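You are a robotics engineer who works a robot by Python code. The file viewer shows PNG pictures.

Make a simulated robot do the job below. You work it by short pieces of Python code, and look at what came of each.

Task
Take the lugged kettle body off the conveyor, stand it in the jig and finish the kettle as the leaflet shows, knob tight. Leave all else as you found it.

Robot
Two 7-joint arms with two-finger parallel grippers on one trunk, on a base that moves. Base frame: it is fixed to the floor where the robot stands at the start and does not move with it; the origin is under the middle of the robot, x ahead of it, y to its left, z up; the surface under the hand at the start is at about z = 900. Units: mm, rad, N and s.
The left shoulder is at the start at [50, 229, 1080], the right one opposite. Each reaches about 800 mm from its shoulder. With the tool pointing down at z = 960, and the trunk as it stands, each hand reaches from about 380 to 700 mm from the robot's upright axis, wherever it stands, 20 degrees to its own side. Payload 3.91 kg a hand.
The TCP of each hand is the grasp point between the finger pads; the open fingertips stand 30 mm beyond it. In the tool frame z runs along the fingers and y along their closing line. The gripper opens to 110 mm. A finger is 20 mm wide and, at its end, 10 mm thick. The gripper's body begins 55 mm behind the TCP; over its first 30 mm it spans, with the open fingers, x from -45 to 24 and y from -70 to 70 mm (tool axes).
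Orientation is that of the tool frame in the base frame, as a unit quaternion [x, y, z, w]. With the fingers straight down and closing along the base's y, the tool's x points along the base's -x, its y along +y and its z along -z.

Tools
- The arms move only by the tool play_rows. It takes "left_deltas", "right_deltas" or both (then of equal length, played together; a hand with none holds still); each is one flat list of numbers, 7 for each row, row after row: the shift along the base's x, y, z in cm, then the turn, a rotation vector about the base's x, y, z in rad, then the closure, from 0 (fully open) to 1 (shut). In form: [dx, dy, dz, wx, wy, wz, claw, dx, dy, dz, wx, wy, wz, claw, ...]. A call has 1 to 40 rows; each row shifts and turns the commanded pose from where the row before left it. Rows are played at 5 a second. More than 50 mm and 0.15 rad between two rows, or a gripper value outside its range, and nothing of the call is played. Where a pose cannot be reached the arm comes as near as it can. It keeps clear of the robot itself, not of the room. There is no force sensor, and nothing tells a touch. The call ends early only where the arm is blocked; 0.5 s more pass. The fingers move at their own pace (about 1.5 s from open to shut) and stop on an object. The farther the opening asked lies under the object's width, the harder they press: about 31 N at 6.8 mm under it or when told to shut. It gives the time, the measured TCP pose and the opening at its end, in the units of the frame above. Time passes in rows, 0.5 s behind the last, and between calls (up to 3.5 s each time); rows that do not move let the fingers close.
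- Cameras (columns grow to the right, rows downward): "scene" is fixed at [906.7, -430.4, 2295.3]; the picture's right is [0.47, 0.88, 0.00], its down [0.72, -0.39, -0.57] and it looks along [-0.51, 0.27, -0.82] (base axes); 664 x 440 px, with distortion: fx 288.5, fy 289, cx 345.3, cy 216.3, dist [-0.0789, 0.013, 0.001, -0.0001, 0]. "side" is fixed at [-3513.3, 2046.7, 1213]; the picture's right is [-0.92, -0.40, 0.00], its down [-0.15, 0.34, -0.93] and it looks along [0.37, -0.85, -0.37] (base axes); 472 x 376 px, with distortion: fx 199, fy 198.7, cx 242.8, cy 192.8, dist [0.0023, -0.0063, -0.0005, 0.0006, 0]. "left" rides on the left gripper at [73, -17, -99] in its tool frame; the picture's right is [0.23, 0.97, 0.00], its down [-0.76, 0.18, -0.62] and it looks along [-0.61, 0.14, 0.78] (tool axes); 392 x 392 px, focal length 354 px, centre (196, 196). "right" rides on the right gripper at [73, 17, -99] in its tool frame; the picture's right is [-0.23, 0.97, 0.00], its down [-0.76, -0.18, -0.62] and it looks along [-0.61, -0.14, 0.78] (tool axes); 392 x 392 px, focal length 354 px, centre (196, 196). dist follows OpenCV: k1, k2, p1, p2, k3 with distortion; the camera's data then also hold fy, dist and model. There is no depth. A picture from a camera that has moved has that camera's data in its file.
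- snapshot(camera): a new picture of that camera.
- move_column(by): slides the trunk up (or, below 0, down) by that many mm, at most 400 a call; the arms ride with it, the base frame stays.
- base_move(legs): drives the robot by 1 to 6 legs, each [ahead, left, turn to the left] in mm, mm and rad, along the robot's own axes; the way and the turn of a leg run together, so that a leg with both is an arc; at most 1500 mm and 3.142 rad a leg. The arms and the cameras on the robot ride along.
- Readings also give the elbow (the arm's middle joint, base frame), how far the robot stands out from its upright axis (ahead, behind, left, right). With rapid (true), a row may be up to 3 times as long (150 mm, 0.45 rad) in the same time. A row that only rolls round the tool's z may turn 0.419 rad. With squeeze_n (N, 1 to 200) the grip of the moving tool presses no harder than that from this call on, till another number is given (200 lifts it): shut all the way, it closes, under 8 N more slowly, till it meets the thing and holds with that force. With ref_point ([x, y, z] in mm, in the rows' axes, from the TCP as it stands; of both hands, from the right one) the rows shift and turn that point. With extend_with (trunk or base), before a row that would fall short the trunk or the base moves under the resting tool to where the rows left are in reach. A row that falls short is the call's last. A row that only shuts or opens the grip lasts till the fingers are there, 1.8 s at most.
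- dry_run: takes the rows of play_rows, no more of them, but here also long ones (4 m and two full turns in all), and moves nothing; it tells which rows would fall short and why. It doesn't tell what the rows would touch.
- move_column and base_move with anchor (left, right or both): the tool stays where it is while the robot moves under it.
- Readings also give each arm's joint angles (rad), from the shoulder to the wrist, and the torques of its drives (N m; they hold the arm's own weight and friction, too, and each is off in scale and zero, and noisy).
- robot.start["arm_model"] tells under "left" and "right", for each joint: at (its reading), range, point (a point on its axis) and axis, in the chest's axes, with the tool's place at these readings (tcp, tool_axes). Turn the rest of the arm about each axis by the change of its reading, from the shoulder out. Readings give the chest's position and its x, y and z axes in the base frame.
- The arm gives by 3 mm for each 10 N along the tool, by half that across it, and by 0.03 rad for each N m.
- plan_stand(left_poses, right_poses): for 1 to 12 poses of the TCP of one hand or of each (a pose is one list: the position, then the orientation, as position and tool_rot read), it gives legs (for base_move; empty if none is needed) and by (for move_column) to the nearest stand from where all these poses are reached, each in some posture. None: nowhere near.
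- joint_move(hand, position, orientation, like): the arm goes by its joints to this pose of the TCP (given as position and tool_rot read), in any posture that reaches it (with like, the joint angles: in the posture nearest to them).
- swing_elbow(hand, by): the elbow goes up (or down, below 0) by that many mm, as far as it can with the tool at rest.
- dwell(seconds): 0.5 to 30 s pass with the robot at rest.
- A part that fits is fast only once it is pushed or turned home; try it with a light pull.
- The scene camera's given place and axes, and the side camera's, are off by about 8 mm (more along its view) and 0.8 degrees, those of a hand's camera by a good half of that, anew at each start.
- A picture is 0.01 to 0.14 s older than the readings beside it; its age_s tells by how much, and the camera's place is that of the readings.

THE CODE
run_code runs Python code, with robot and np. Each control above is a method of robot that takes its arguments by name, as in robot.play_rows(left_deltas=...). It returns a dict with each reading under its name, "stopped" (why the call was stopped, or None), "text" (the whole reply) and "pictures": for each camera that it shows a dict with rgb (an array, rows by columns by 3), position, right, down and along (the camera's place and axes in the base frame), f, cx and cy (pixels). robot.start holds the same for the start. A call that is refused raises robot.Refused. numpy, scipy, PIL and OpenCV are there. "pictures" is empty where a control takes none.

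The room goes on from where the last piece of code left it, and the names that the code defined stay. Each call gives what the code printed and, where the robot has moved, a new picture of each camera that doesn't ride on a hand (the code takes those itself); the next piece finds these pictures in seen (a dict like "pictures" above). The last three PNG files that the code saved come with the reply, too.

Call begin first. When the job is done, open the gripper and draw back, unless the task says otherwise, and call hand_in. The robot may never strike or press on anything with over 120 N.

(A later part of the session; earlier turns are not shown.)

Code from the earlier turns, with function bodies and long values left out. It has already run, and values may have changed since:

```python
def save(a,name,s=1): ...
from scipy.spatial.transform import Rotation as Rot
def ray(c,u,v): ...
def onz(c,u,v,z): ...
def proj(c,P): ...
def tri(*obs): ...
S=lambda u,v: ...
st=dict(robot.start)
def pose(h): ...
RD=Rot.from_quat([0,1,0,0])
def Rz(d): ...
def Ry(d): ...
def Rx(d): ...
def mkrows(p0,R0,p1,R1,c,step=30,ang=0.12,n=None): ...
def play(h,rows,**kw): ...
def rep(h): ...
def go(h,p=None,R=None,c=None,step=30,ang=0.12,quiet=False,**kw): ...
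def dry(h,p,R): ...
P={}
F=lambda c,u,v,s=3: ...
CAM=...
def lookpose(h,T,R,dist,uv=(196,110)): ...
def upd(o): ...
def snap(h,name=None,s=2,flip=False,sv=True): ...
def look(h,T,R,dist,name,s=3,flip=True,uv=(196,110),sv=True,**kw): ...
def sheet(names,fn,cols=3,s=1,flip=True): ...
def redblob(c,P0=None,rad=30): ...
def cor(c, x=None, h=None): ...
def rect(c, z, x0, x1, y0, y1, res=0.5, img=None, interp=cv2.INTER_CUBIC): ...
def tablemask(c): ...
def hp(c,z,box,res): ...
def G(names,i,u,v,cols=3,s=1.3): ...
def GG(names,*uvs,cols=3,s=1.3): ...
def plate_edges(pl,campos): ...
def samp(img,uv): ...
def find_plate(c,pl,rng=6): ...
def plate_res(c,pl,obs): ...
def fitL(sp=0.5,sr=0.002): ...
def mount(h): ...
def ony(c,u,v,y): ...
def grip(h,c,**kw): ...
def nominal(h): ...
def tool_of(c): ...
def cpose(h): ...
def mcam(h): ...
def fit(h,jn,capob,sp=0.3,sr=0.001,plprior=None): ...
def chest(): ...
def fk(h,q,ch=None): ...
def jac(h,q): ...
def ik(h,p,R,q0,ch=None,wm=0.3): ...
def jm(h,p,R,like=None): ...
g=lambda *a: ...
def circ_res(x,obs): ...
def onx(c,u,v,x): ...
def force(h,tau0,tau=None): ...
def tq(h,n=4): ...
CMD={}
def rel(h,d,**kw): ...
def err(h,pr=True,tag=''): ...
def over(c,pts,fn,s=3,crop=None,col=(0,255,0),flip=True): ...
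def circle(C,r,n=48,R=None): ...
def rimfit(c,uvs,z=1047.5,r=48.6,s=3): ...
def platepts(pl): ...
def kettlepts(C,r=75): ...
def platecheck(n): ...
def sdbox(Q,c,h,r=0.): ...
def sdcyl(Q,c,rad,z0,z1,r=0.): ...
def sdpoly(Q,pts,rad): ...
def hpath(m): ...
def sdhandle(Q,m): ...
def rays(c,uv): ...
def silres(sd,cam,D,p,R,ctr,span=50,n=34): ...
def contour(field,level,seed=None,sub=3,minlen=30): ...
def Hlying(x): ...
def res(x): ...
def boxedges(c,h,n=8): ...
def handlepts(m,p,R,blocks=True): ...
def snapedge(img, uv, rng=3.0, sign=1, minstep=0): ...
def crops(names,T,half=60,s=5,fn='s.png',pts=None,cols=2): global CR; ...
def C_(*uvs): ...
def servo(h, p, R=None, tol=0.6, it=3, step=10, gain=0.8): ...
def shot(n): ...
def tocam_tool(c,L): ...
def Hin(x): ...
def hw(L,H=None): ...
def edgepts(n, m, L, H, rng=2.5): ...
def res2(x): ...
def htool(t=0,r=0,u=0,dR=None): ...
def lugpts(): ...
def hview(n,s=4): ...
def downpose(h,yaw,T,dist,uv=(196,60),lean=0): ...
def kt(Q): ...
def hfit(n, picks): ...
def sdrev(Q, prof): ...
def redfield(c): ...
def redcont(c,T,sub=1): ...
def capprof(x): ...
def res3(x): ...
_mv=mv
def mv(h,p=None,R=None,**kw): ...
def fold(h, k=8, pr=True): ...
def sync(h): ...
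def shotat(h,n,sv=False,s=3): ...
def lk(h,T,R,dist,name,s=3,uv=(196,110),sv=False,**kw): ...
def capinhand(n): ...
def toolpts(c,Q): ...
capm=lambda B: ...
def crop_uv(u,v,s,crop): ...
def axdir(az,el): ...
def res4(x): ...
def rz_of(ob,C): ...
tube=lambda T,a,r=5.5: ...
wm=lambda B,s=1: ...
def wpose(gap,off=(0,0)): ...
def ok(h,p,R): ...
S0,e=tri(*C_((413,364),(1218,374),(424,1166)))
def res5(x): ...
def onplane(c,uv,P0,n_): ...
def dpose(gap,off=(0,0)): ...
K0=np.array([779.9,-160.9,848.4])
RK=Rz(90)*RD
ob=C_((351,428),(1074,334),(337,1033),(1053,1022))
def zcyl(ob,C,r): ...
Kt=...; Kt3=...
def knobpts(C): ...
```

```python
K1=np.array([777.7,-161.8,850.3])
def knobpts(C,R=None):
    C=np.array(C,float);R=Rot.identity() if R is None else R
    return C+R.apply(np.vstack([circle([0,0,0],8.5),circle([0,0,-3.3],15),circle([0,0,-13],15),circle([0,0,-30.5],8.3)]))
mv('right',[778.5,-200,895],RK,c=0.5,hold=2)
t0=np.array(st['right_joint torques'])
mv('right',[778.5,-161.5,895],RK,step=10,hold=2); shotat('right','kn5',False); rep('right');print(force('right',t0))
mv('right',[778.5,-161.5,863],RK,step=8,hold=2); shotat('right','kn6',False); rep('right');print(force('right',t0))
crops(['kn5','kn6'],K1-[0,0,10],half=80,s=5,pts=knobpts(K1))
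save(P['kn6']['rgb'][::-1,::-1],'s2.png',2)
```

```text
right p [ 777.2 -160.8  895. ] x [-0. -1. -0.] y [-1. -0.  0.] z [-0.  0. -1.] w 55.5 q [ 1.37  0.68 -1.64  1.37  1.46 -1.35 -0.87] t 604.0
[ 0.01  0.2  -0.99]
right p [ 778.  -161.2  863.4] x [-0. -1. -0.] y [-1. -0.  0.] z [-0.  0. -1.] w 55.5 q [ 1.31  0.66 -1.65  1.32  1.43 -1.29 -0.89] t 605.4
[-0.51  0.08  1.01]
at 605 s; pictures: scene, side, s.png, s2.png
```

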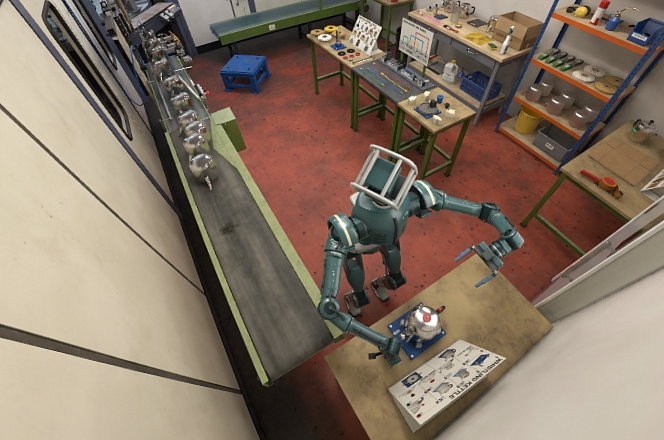

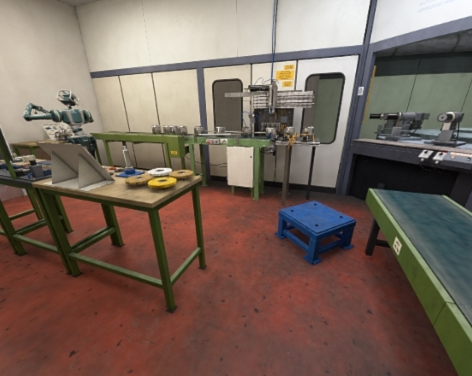

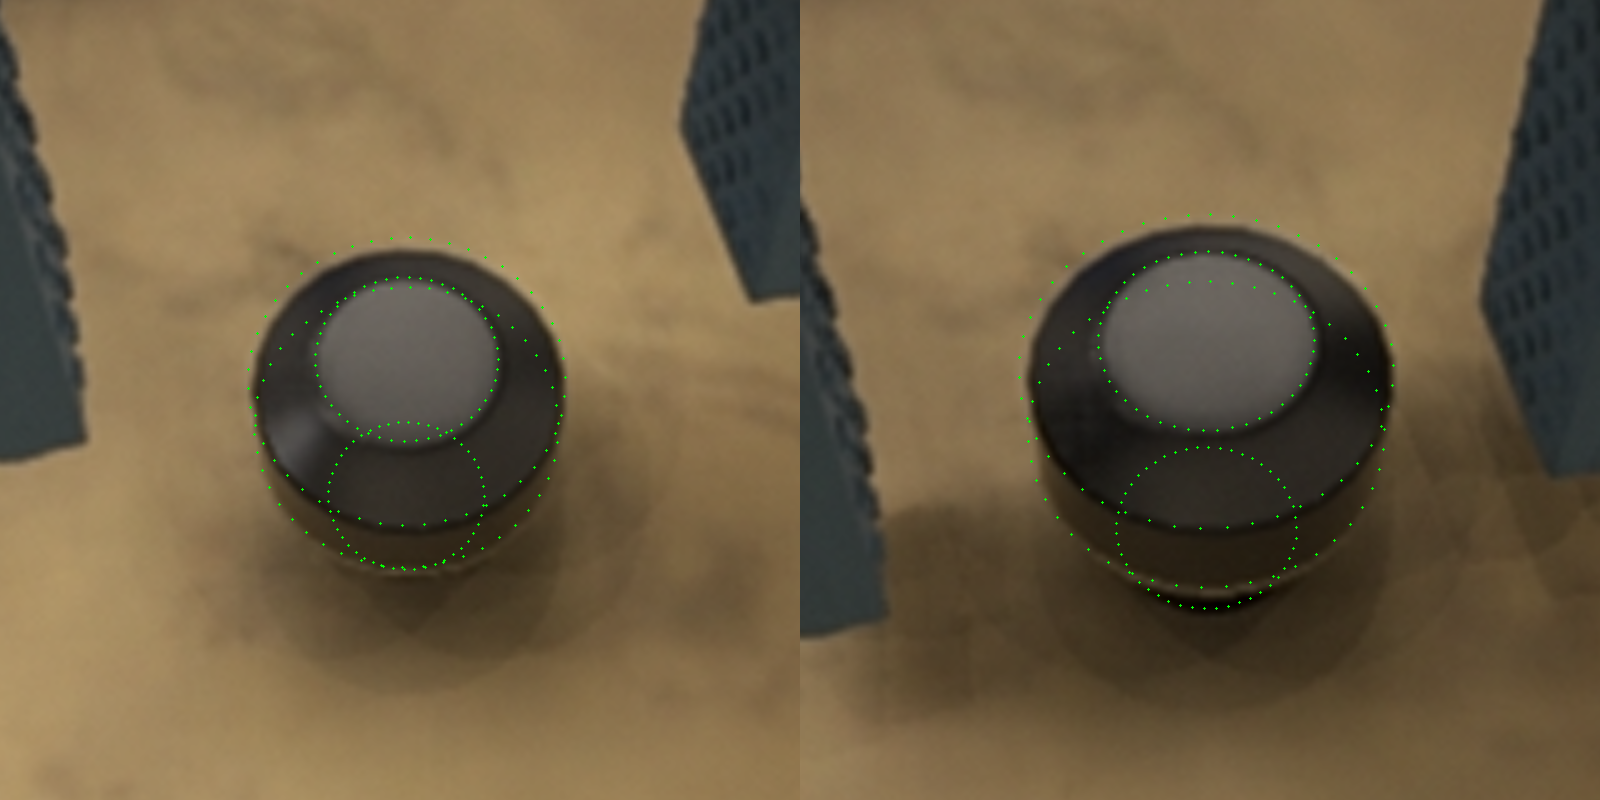

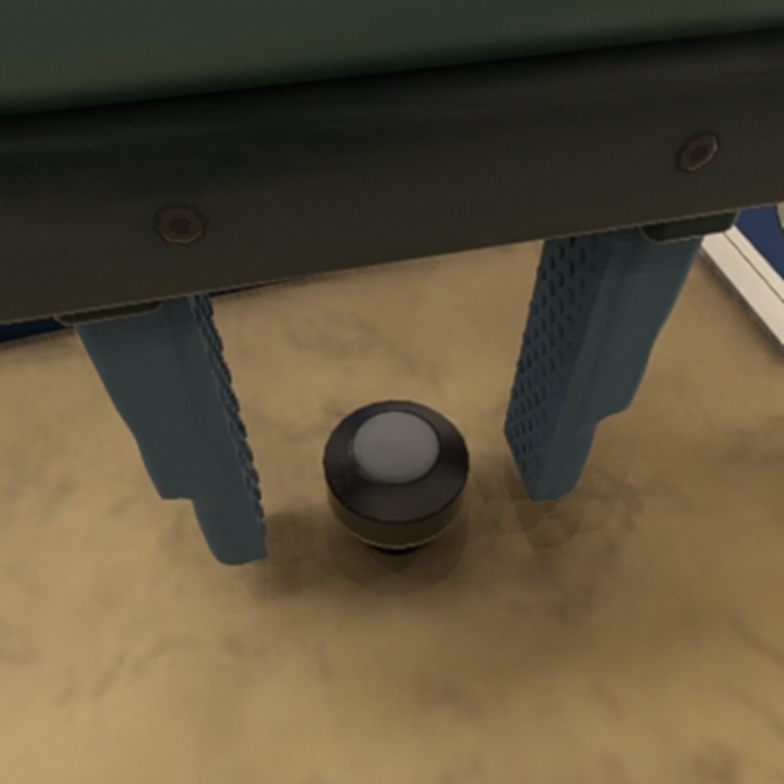

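```python
mv('right',[778.3,-162.2,862],RK,hold=1)
grip('right',0.66)
grip('right',1.0,squeeze_n=200)
shotat('right','kn7',False);rep('right')
mv('right',[778.3,-162.2,885],RK,step=8,hold=1)
mv('right',[778.3,-185,900],RK,step=15,hold=1)
shotat('right','kn8',False);rep('right')
def ktool(n,off=[0,0,12]):
    p,R=tool_of(P[n]);return knobpts(p+R.apply(off),R*RD.inv())
crops(['kn7','kn8'],tool_of(P['kn7'])[0]-[0,0,20],half=80,s=5,pts=ktool)
save(np.hstack([over(P[n],ktool(n),None,5,(118,165,278,325)) for n in ['kn7','kn8']]),'s.png')
```

```text
right width 37.0
right width 28.7
right p [ 775.2 -161.5  862.3] x [-0. -1. -0.] y [-1. -0.  0.] z [-0.  0. -1.] w 28.7 q [ 1.31  0.66 -1.65  1.32  1.43 -1.29 -0.89] t 607.5
right p [ 779.3 -184.3  899. ] x [-0. -1. -0.] y [-1.   -0.    0.01] z [-0.01  0.   -1.  ] w 28.7 q [ 1.36  0.73 -1.61  1.36  1.46 -1.36 -0.93] t 609.5
at 610 s; pictures: scene, side, s.png
```

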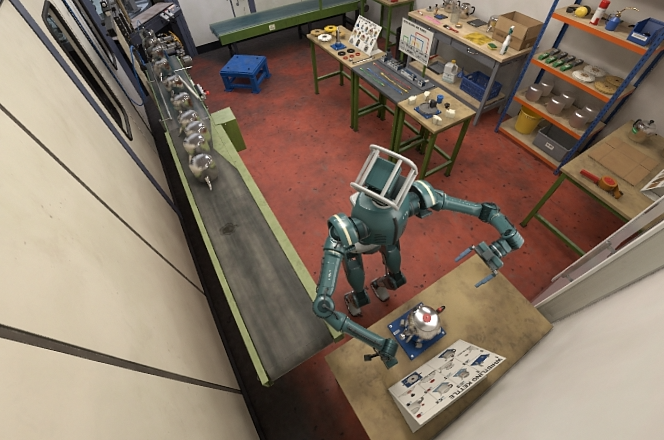

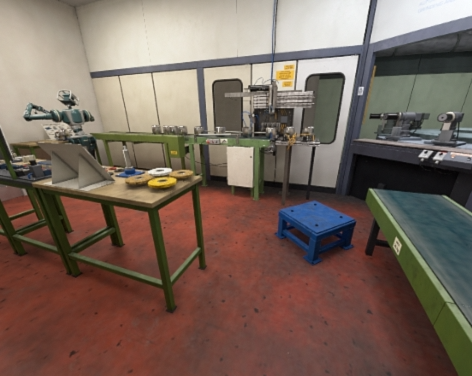

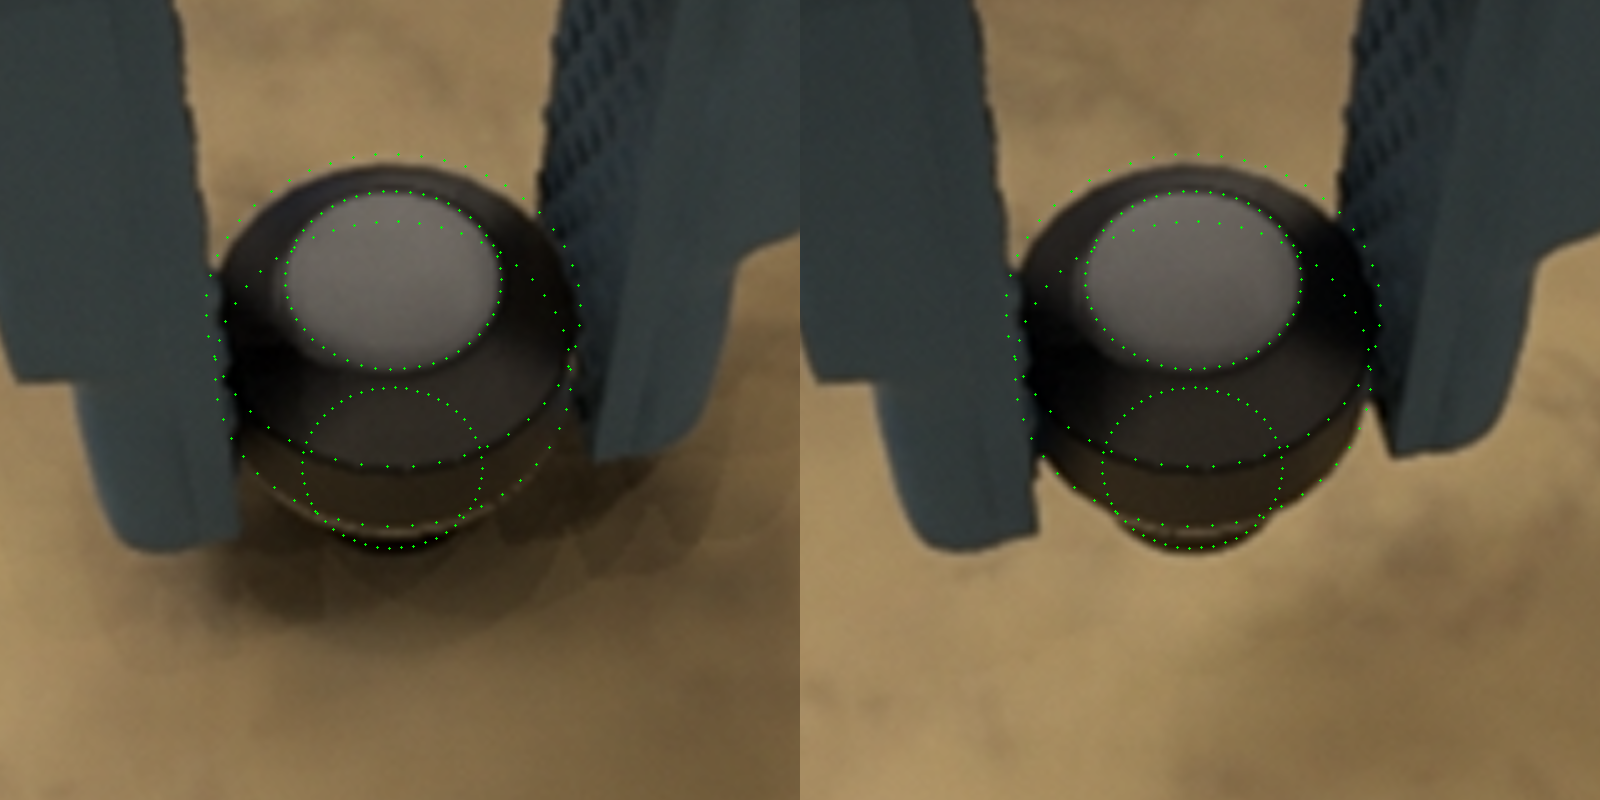

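```python
mv('right',[778,-190,1000],RK,step=25)
mv('right',[778,-190,1100],RK,step=25)
print(ok('right',[742,49,1100],RK))
rep('left')
mv('right',[742,30,1100],RK,step=25,hold=1)
mv('right',[742,49,1090],RK,step=10,hold=2);shotat('right','ks1',False);rep('right')
mv('right',[742,49,1078],RK,step=6,hold=2);shotat('right','ks2',False);rep('right')
def spts(n): return np.vstack([circle(S0,3,16),circle([S0[0],S0[1],998],19)])
crops(['ks1','ks2'],S0+[0,0,10],half=80,s=5,pts=spts)
```

```text
True
left p [ 707.8  213.4 1270.5] x [ 0.    0.5  -0.87] y [ 1. -0. -0.] z [-0.   -0.87 -0.5 ] w 109.9 q [ 1.42  0.86 -0.85  1.66  2.22 -1.37 -0.66] t 612.2
right p [ 740.4   48.4 1089.3] x [-0. -1. -0.] y [-1.  0.  0.] z [-0.  0. -1.] w 28.7 q [ 1.65  0.26 -1.48  1.39  1.64 -1.69 -0.43] t 615.7
right p [ 742.7   49.8 1078.2] x [-0. -1. -0.] y [-1. -0.  0.] z [-0.  0. -1.] w 28.7 q [ 1.65  0.25 -1.48  1.39  1.63 -1.69 -0.43] t 616.6
at 617 s; pictures: scene, side, s.png
```

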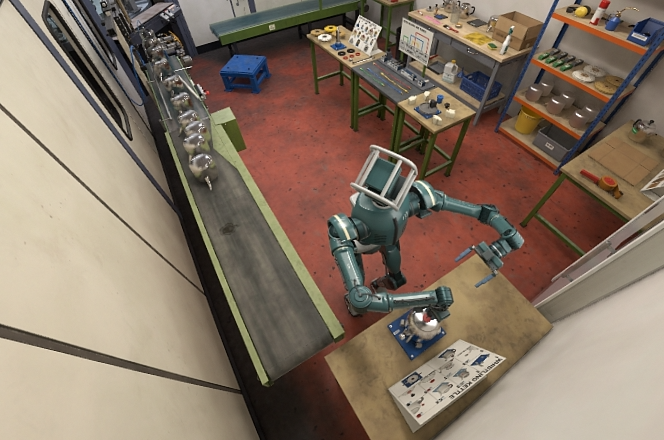

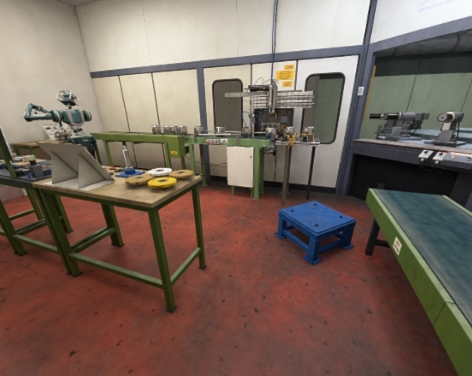

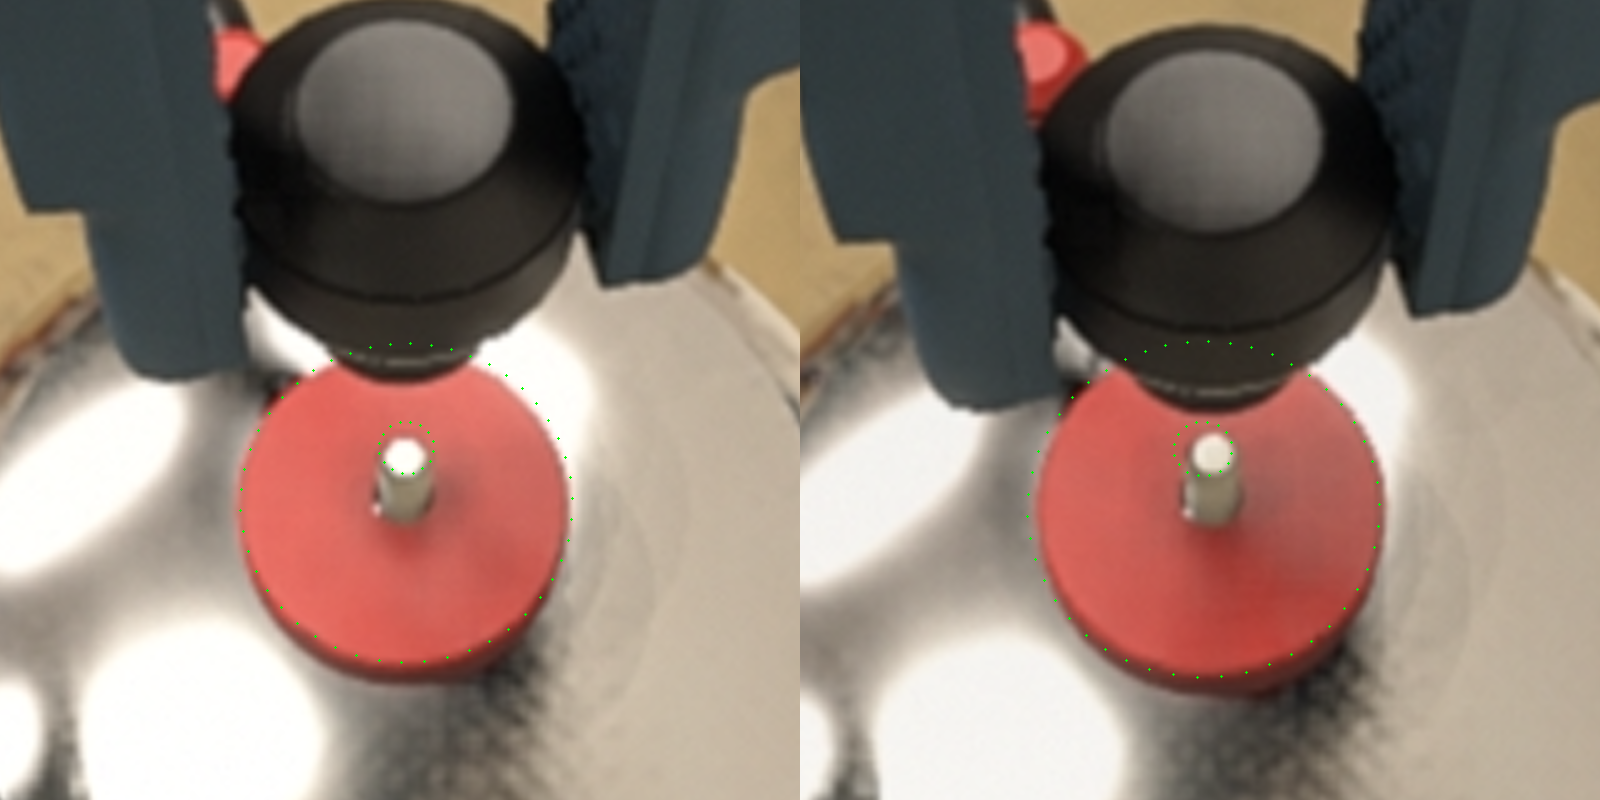

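```python
ob12=C_((404,456),(1212,453))
def intool(ob,ztool):
    c=ob[0];p,R=tool_of(c);o,d=ray(*ob);o=R.inv().apply(o-p);d=R.inv().apply(d);return o+d*(ztool-o[2])/d[2]
for o_ in ob12:
    c=o_[0];q=intool(o_,c['cmd'][0][2]-1010.5);print(q,c['cmd'][0]+c['cmd'][1].apply(q))
print(ok('right',[742,49,1078],RD))
mv('right',[742,49,1078],RD,ang=0.14,hold=2);shotat('right','ks3',False);rep('right')
mv('right',None,RK,ang=0.14)
print(ok('right',[742,49,1078],Rz(175)*RD))
mv('right',None,Rz(175)*RD,ang=0.14,hold=2);shotat('right','ks4',False);rep('right')
crops(['ks3','ks4'],S0+[0,0,10],half=80,s=5,pts=spts)
```

```text
[-3.1  -1.21 79.5 ] [ 743.21   52.1  1010.5 ]
[-1.43 -0.59 67.5 ] [ 742.59   50.43 1010.5 ]
True
right p [ 741.1   49.  1077.7] x [-1.  0.  0.] y [0. 1. 0.] z [ 0.  0. -1.] w 28.7 q [ 1.65  0.26 -1.5   1.4   1.63 -1.67  1.14] t 619.5
True
right p [ 739.7   48.2 1077.5] x [ 1.   -0.09  0.  ] y [-0.09 -1.    0.  ] z [-0. -0. -1.] w 28.7 q [ 1.61  0.25 -1.46  1.4   1.59 -1.7  -1.91] t 624.9
at 625 s; pictures: scene, side, s.png
```

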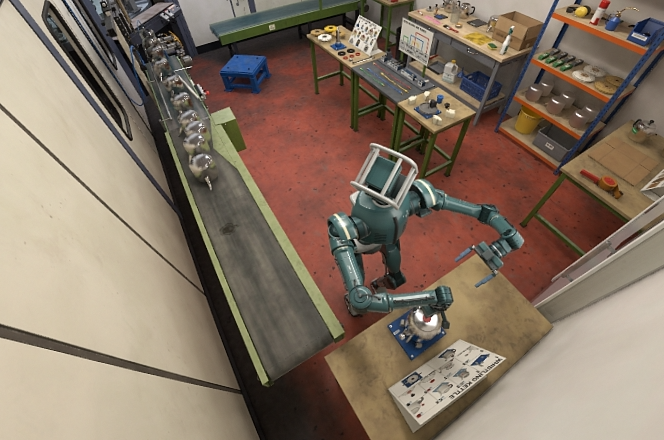

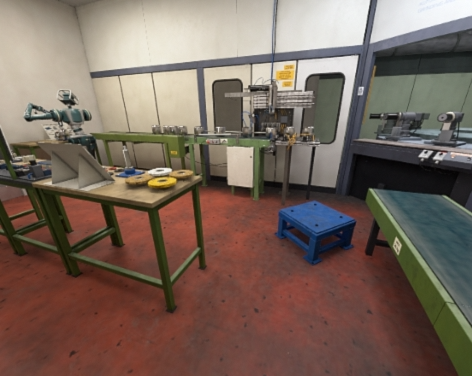

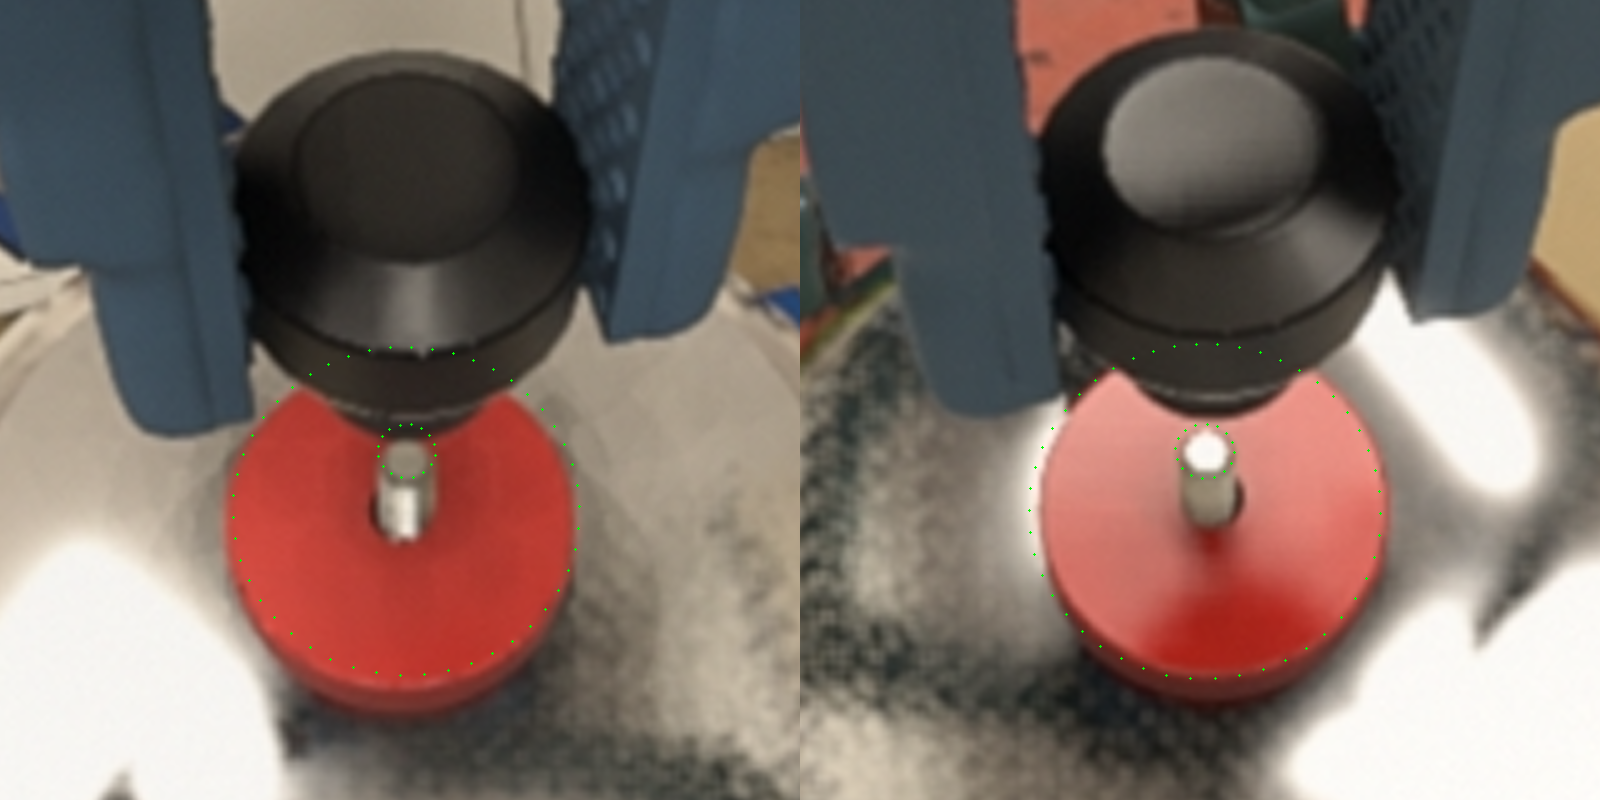

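```python
ob34=C_((406,459),(1207,451))
for o_ in ob34:
    c=o_[0];q=intool(o_,c['cmd'][0][2]-1010.5);print(q,c['cmd'][0]+c['cmd'][1].apply(q),onz(*o_,1010.5))
RL=Rz(-90)*Ry(-60)*RD
pl=lookpose('left',S0+[0,0,5],RL,250,(196,150));print(pl, pl+RL.apply(CAM['left']['p']))
print(ok('left',pl+[0,60,80],RL),ok('left',pl,RL))
```

```text
[-3.46 -0.96 67.5 ] [ 745.46   48.04 1010.5 ] [ 740.86   48.88 1010.5 ]
[-2.28 -0.27 67.5 ] [ 739.75   49.47 1010.5 ] [ 741.9    48.89 1010.5 ]
[ 729.85  174.71 1026.14] [ 712.85  296.95 1012.42]
True True
at 625 s; pictures: scene, side
```

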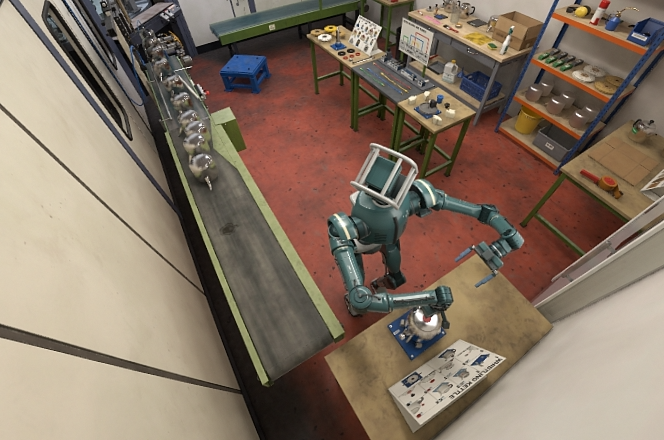

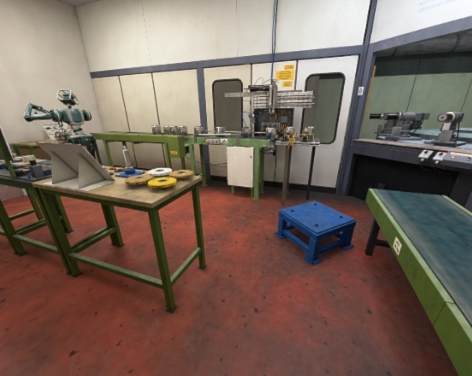

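```python
for n in ['ks1','ks2','ks3','ks4']:
    p,R=tool_of(P[n]);print(n,'cam',p-P[n]['cmd'][0],np.degrees((R*P[n]['cmd'][1].inv()).as_rotvec()),'read',P[n]['tp']-P[n]['cmd'][0],np.degrees((P[n]['tR']*P[n]['cmd'][1].inv()).as_rotvec()),P[n].get('age_s'))
pl=pl+[0,10,12]
mv('left',[pl[0],pl[1]+60,1270],RL)
mv('left',pl+[0,60,40],RL,step=25)
mv('left',pl,RL,step=15,hold=2);rep('left')
shotat('left','kl1',False);shotat('right','ks5',False)
n='ks5';p,R=tool_of(P[n]);print(n,'cam',p-P[n]['cmd'][0],np.degrees((R*P[n]['cmd'][1].inv()).as_rotvec()),'read',P[n]['tp']-P[n]['cmd'][0])
save(P['kl1']['rgb'][::-1,::-1],'s2.png',3)
crops(['kl1','ks5'],S0+[0,0,10],half=60,s=7,pts=spts)
```

```text
ks1 cam [-0.79 -2.12  0.26] [ 0.18  0.27 -0.14] read [-1.6 -0.6 -0.7] [ 0.16  0.16 -0.16] 0.096
ks2 cam [ 1.05  0.16 -0.53] [ 0.1   0.19 -0.06] read [0.7 0.8 0.2] [0.16 0.16 0.  ] 0.098
ks3 cam [-2.28  0.08  0.51] [0.06 0.06 0.05] read [-0.9  0.  -0.3] [0. 0. 0.] 0.105
ks4 cam [-0.56  0.61 -0.63] [-0.11  0.01 -0.  ] read [-2.3 -0.8 -0.5] [-0.23  0.01  0.07] 0.084
left p [ 730.1  184.3 1038.1] x [-0.    0.5  -0.87] y [ 1. -0. -0.] z [-0.   -0.87 -0.5 ] w 109.9 q [ 0.92  0.81 -0.9   1.66  2.   -1.12 -1.02] t 629.4
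ks5 cam [ 1.07 -0.02 -0.05] [-0.21  0.03 -0.13] read [-1.2  0.1 -0.6]
at 629 s; pictures: scene, side, s2.png, s.png
```

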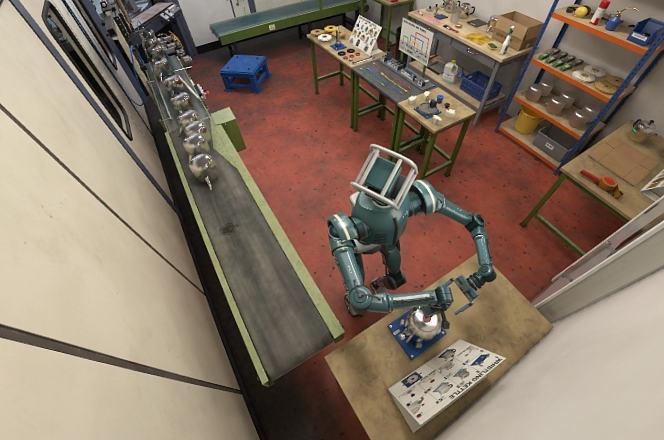

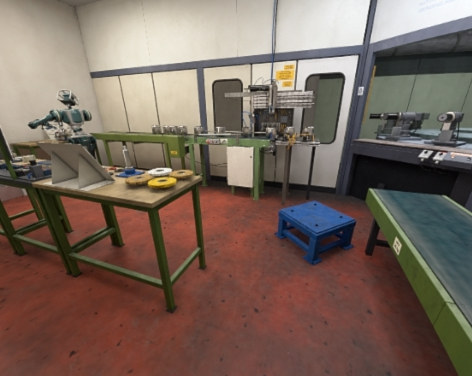

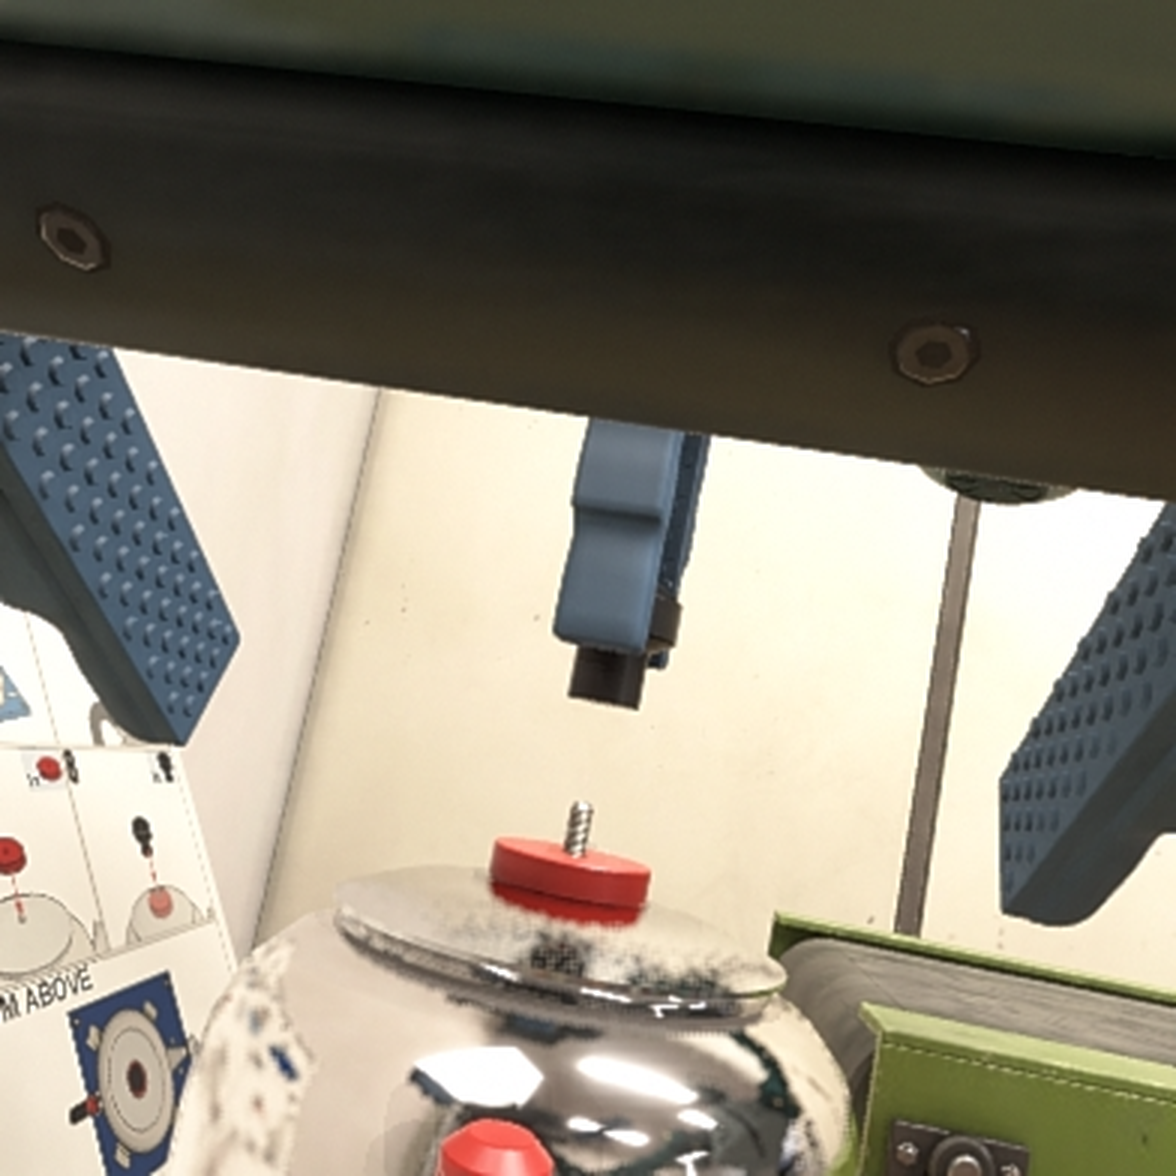

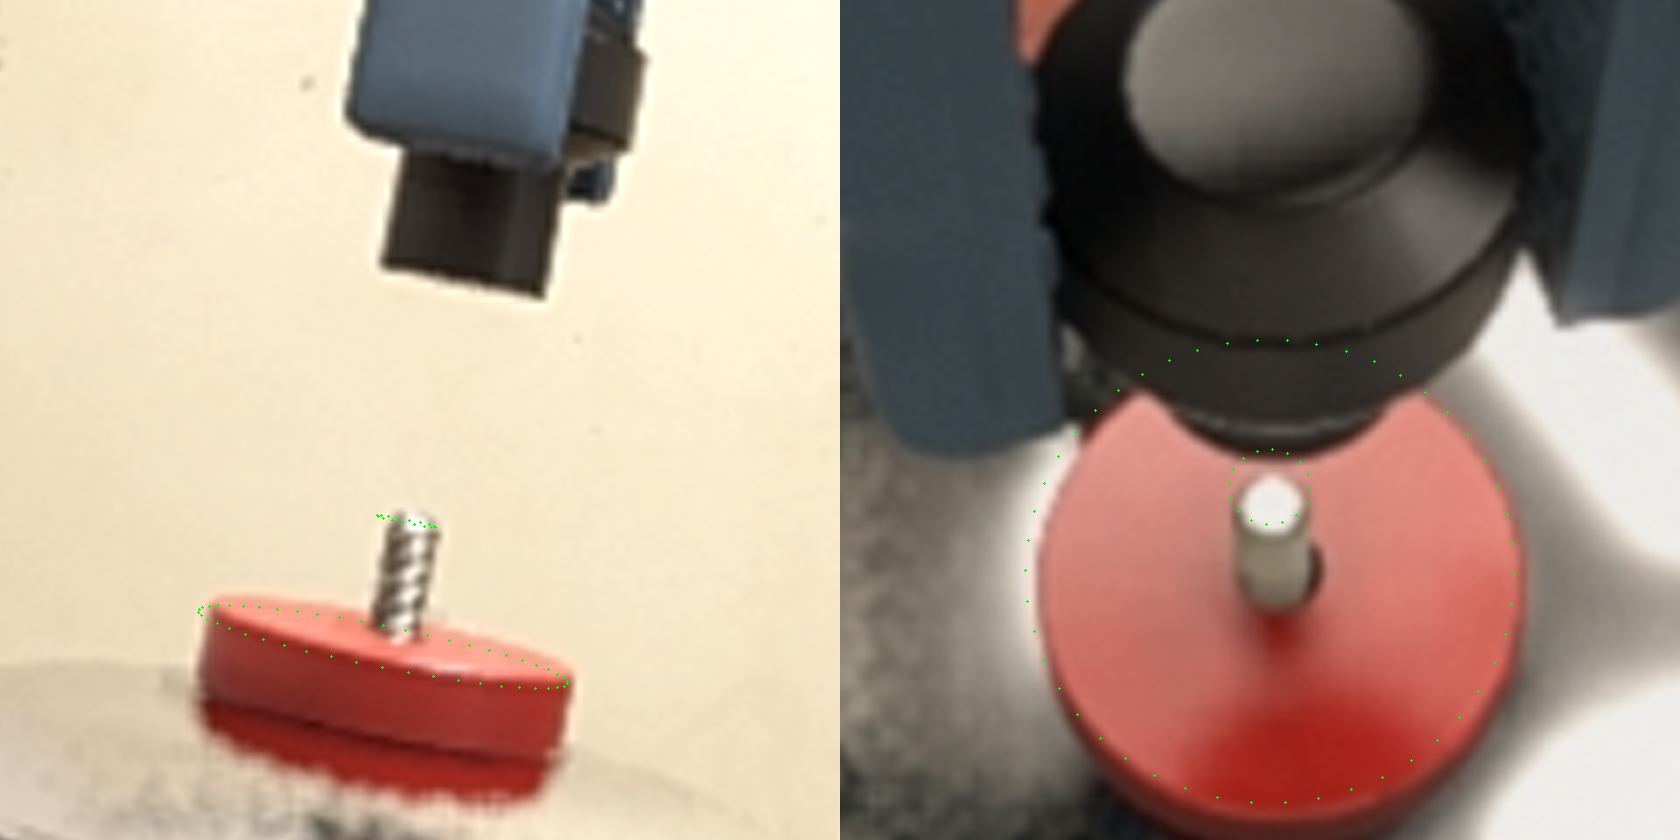

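```python
def ony(ob,y=49):
    o,d=ray(*ob);return o+d*(y-o[1])/d[1]
a,b,e1,e2,sb,r_=C_((463,282),(413,516),(381,266),(546,297),(397,638),(1271,503))
A,B=ony(a),ony(b);print(A,B,A-B,np.linalg.norm(ony(e1)-ony(e2)),ony(sb))
gap=(A-B)[2]
q=intool(r_,42.5+gap);print(q,CMD['right'][1].apply(q))
RS=Rz(175)*RD
d=CMD['right'][1].apply(q)
mv('right',CMD['right'][0]+[-(A-B)[0],d[1],-(gap-4)],RS,step=5,hold=3)
shotat('left','kl2',False);shotat('right','ks6',False);print(CMD['right'][0]);rep('right')
crops(['kl2','ks6'],S0+[0,0,0],half=50,s=8)
```

```text
[ 740.52   49.   1035.49] [ 741.12   49.   1011.2 ] [-0.6   0.   24.29] 17.44396978925053 [740.42  49.   998.99]
[-2.14 -0.31 66.79] [ -2.1    0.5  -66.79]
[ 742.6    49.5  1057.71]
right p [ 742.7   50.3 1057.1] x [ 1.   -0.09  0.  ] y [-0.09 -1.    0.  ] z [-0. -0. -1.] w 28.7 q [ 1.58  0.25 -1.47  1.41  1.56 -1.68 -1.91] t 631.0
at 631 s; pictures: scene, side, s.png
```

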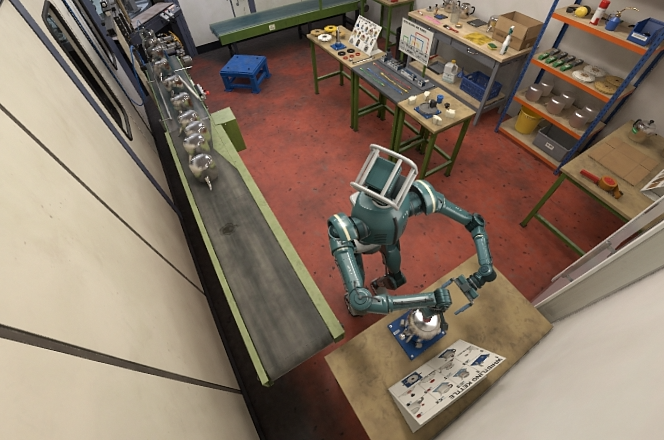

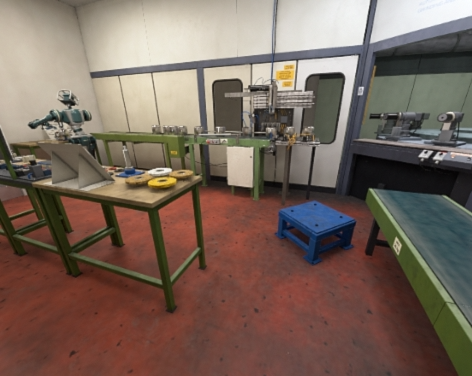

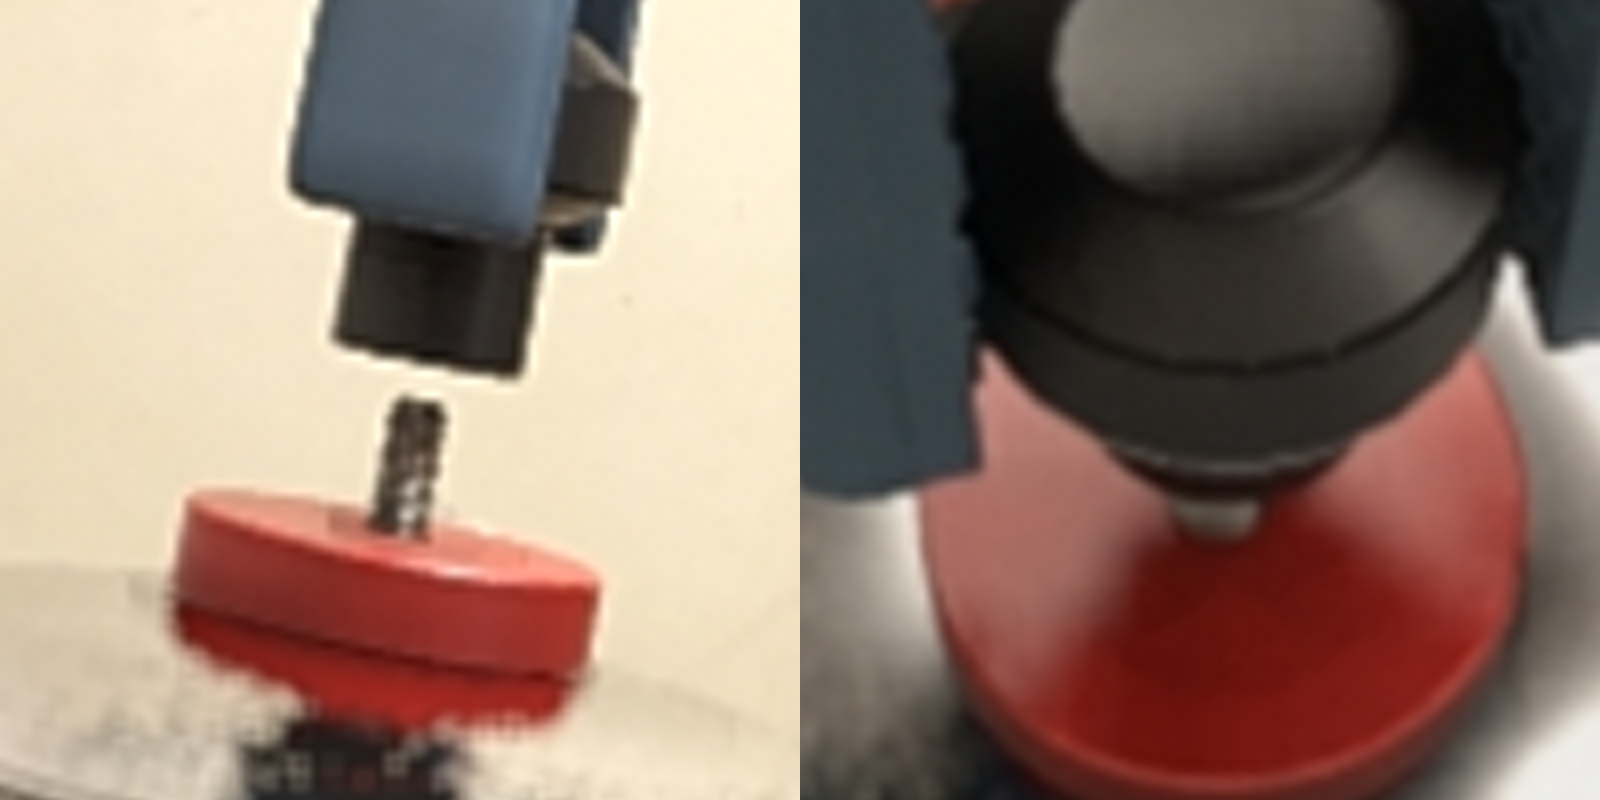

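```python
def offs(kL,sL,kR,sR):
    # offset stud - knob in base xy, from lateral offsets in both views
    A=[];b=[]
    for k,s,zk,zs in [(kL,sL,None,None),(kR,sR,None,None)]:
        o,dk=ray(*k);_,ds=ray(*s)
        nk=np.array([-dk[1],dk[0]]);nk/=np.linalg.norm(nk);dist=np.linalg.norm((S0-o)[:2])
        b.append(dist*(nk@ds[:2])/np.linalg.norm(ds[:2]));A.append(nk)
    return np.linalg.solve(np.array(A),np.array(b)),b
o4=C_((427,360),(419,399),(1227,470),(1217,525))
print(offs(*o4),ony(o4[0])-ony(o4[1]))
dxy=offs(*o4)[0]
mv('right',CMD['right'][0]+[dxy[0],dxy[1],-2],RS,step=2,hold=3)
t0=np.array(st['right_joint torques']);print(t0)
shotat('left','kl3',False);shotat('right','ks7',False);print(CMD['right'][0]);rep('right')
crops(['kl3','ks7'],S0+[0,0,0],half=50,s=8)
```

```text
(array([ 0.14, -0.7 ]), [np.float64(0.05798246834478259), np.float64(0.6210381713751557)]) [-0.06  0.    3.5 ]
[13.96  0.84  5.76 -0.14  0.05 -0.06 -0.03]
[ 742.73   48.8  1055.71]
right p [ 742.4   48.8 1055. ] x [ 1.   -0.09  0.  ] y [-0.09 -1.    0.  ] z [-0. -0. -1.] w 28.7 q [ 1.58  0.26 -1.47  1.41  1.56 -1.68 -1.91] t 632.1
at 632 s; pictures: scene, side, s.png
```

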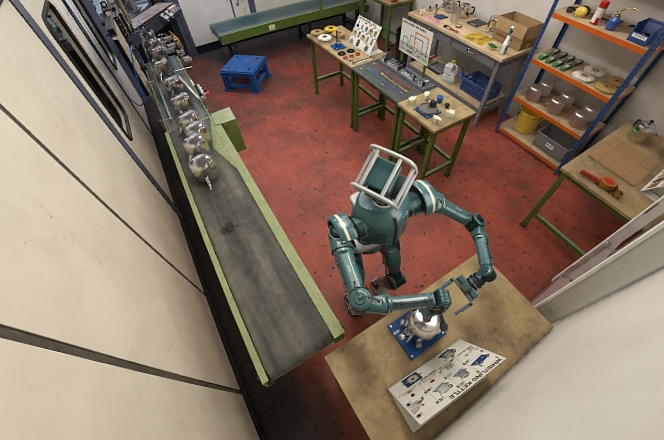

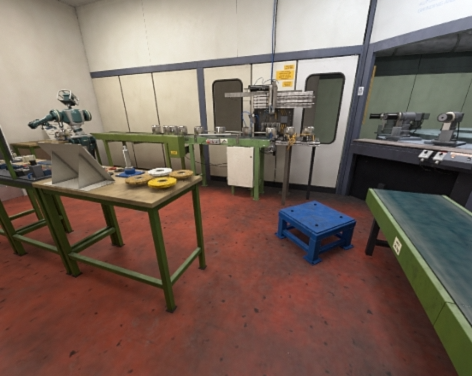

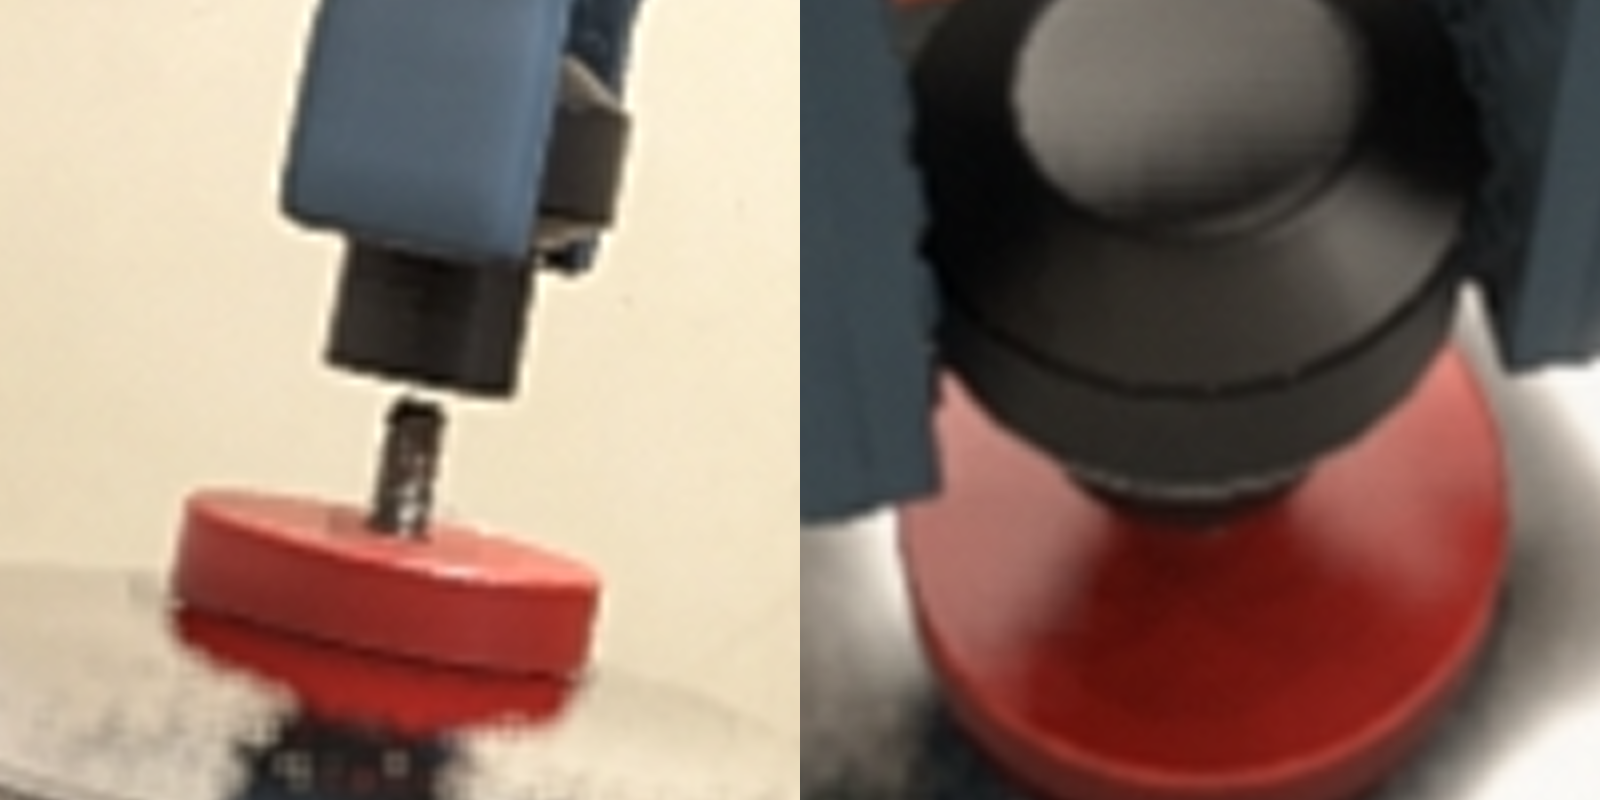

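```python
XY=np.array([742.6,49.15])
mv('right',[*XY,1055.3],RS,hold=2)
T0=[np.array(st['right_joint torques'])]
for i in range(3):
    upd(robot.dwell(seconds=0.5));T0.append(np.array(st['right_joint torques']))
t0=np.mean(T0,0);print(np.array(T0))
for z in [1054,1052.5,1051,1049.5,1048,1046.5,1045]:
    _mv('right',[*XY,z],RS,hold=1)
    f=force('right',t0);print(z,pose('right')[0],f,st['right_joint torques'])
    if f[2]>5: break
shotat('left','kl4',False);shotat('right','ks8',False)
crops(['kl4','ks8'],S0+[0,0,0],half=50,s=8)
```

```text
[[14.    0.51  5.81 -0.14  0.07 -0.05 -0.02]
 [13.97  0.37  5.78 -0.18  0.06 -0.05 -0.01]
 [14.08  0.21  5.72 -0.1   0.06 -0.06 -0.03]
 [14.07  0.38  5.74 -0.18  0.03 -0.05 -0.04]]
1054 [ 741.9   49.3 1053.5] [-0.33 -0.23  1.28] [13.4, 0.57, 5.45, 0.03, 0.01, 0.02, -0.04]
1052.5 [ 741.7   49.3 1053.2] [-0.54 -0.4   2.15] [12.97, 0.67, 5.24, 0.06, -0.01, 0.07, -0.01]
1051 [ 741.6   49.6 1049.7] [-0.43 -0.1   0.6 ] [13.68, 0.84, 5.66, 0.17, -0.02, 0.01, 0.0]
1049.5 [ 742.    49.5 1048.6] [-0.46 -0.28  0.53] [13.55, 0.71, 5.77, 0.07, -0.01, 0.04, -0.05]
1048 [ 741.1   49.  1047.7] [-0.27 -0.15  0.13] [13.87, 0.57, 5.81, 0.07, 0.01, 0.0, -0.04]
1046.5 [ 741.9   49.7 1046.5] [-0.02 -0.11  0.07] [13.83, 0.72, 5.82, 0.1, 0.06, -0.02, -0.04]
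1045 [ 741.8   49.4 1045.6] [ 0.3  -0.7   2.69] [12.73, -0.69, 5.04, -0.16, 0.14, 0.02, -0.06]
at 638 s; pictures: scene, side, s.png
```

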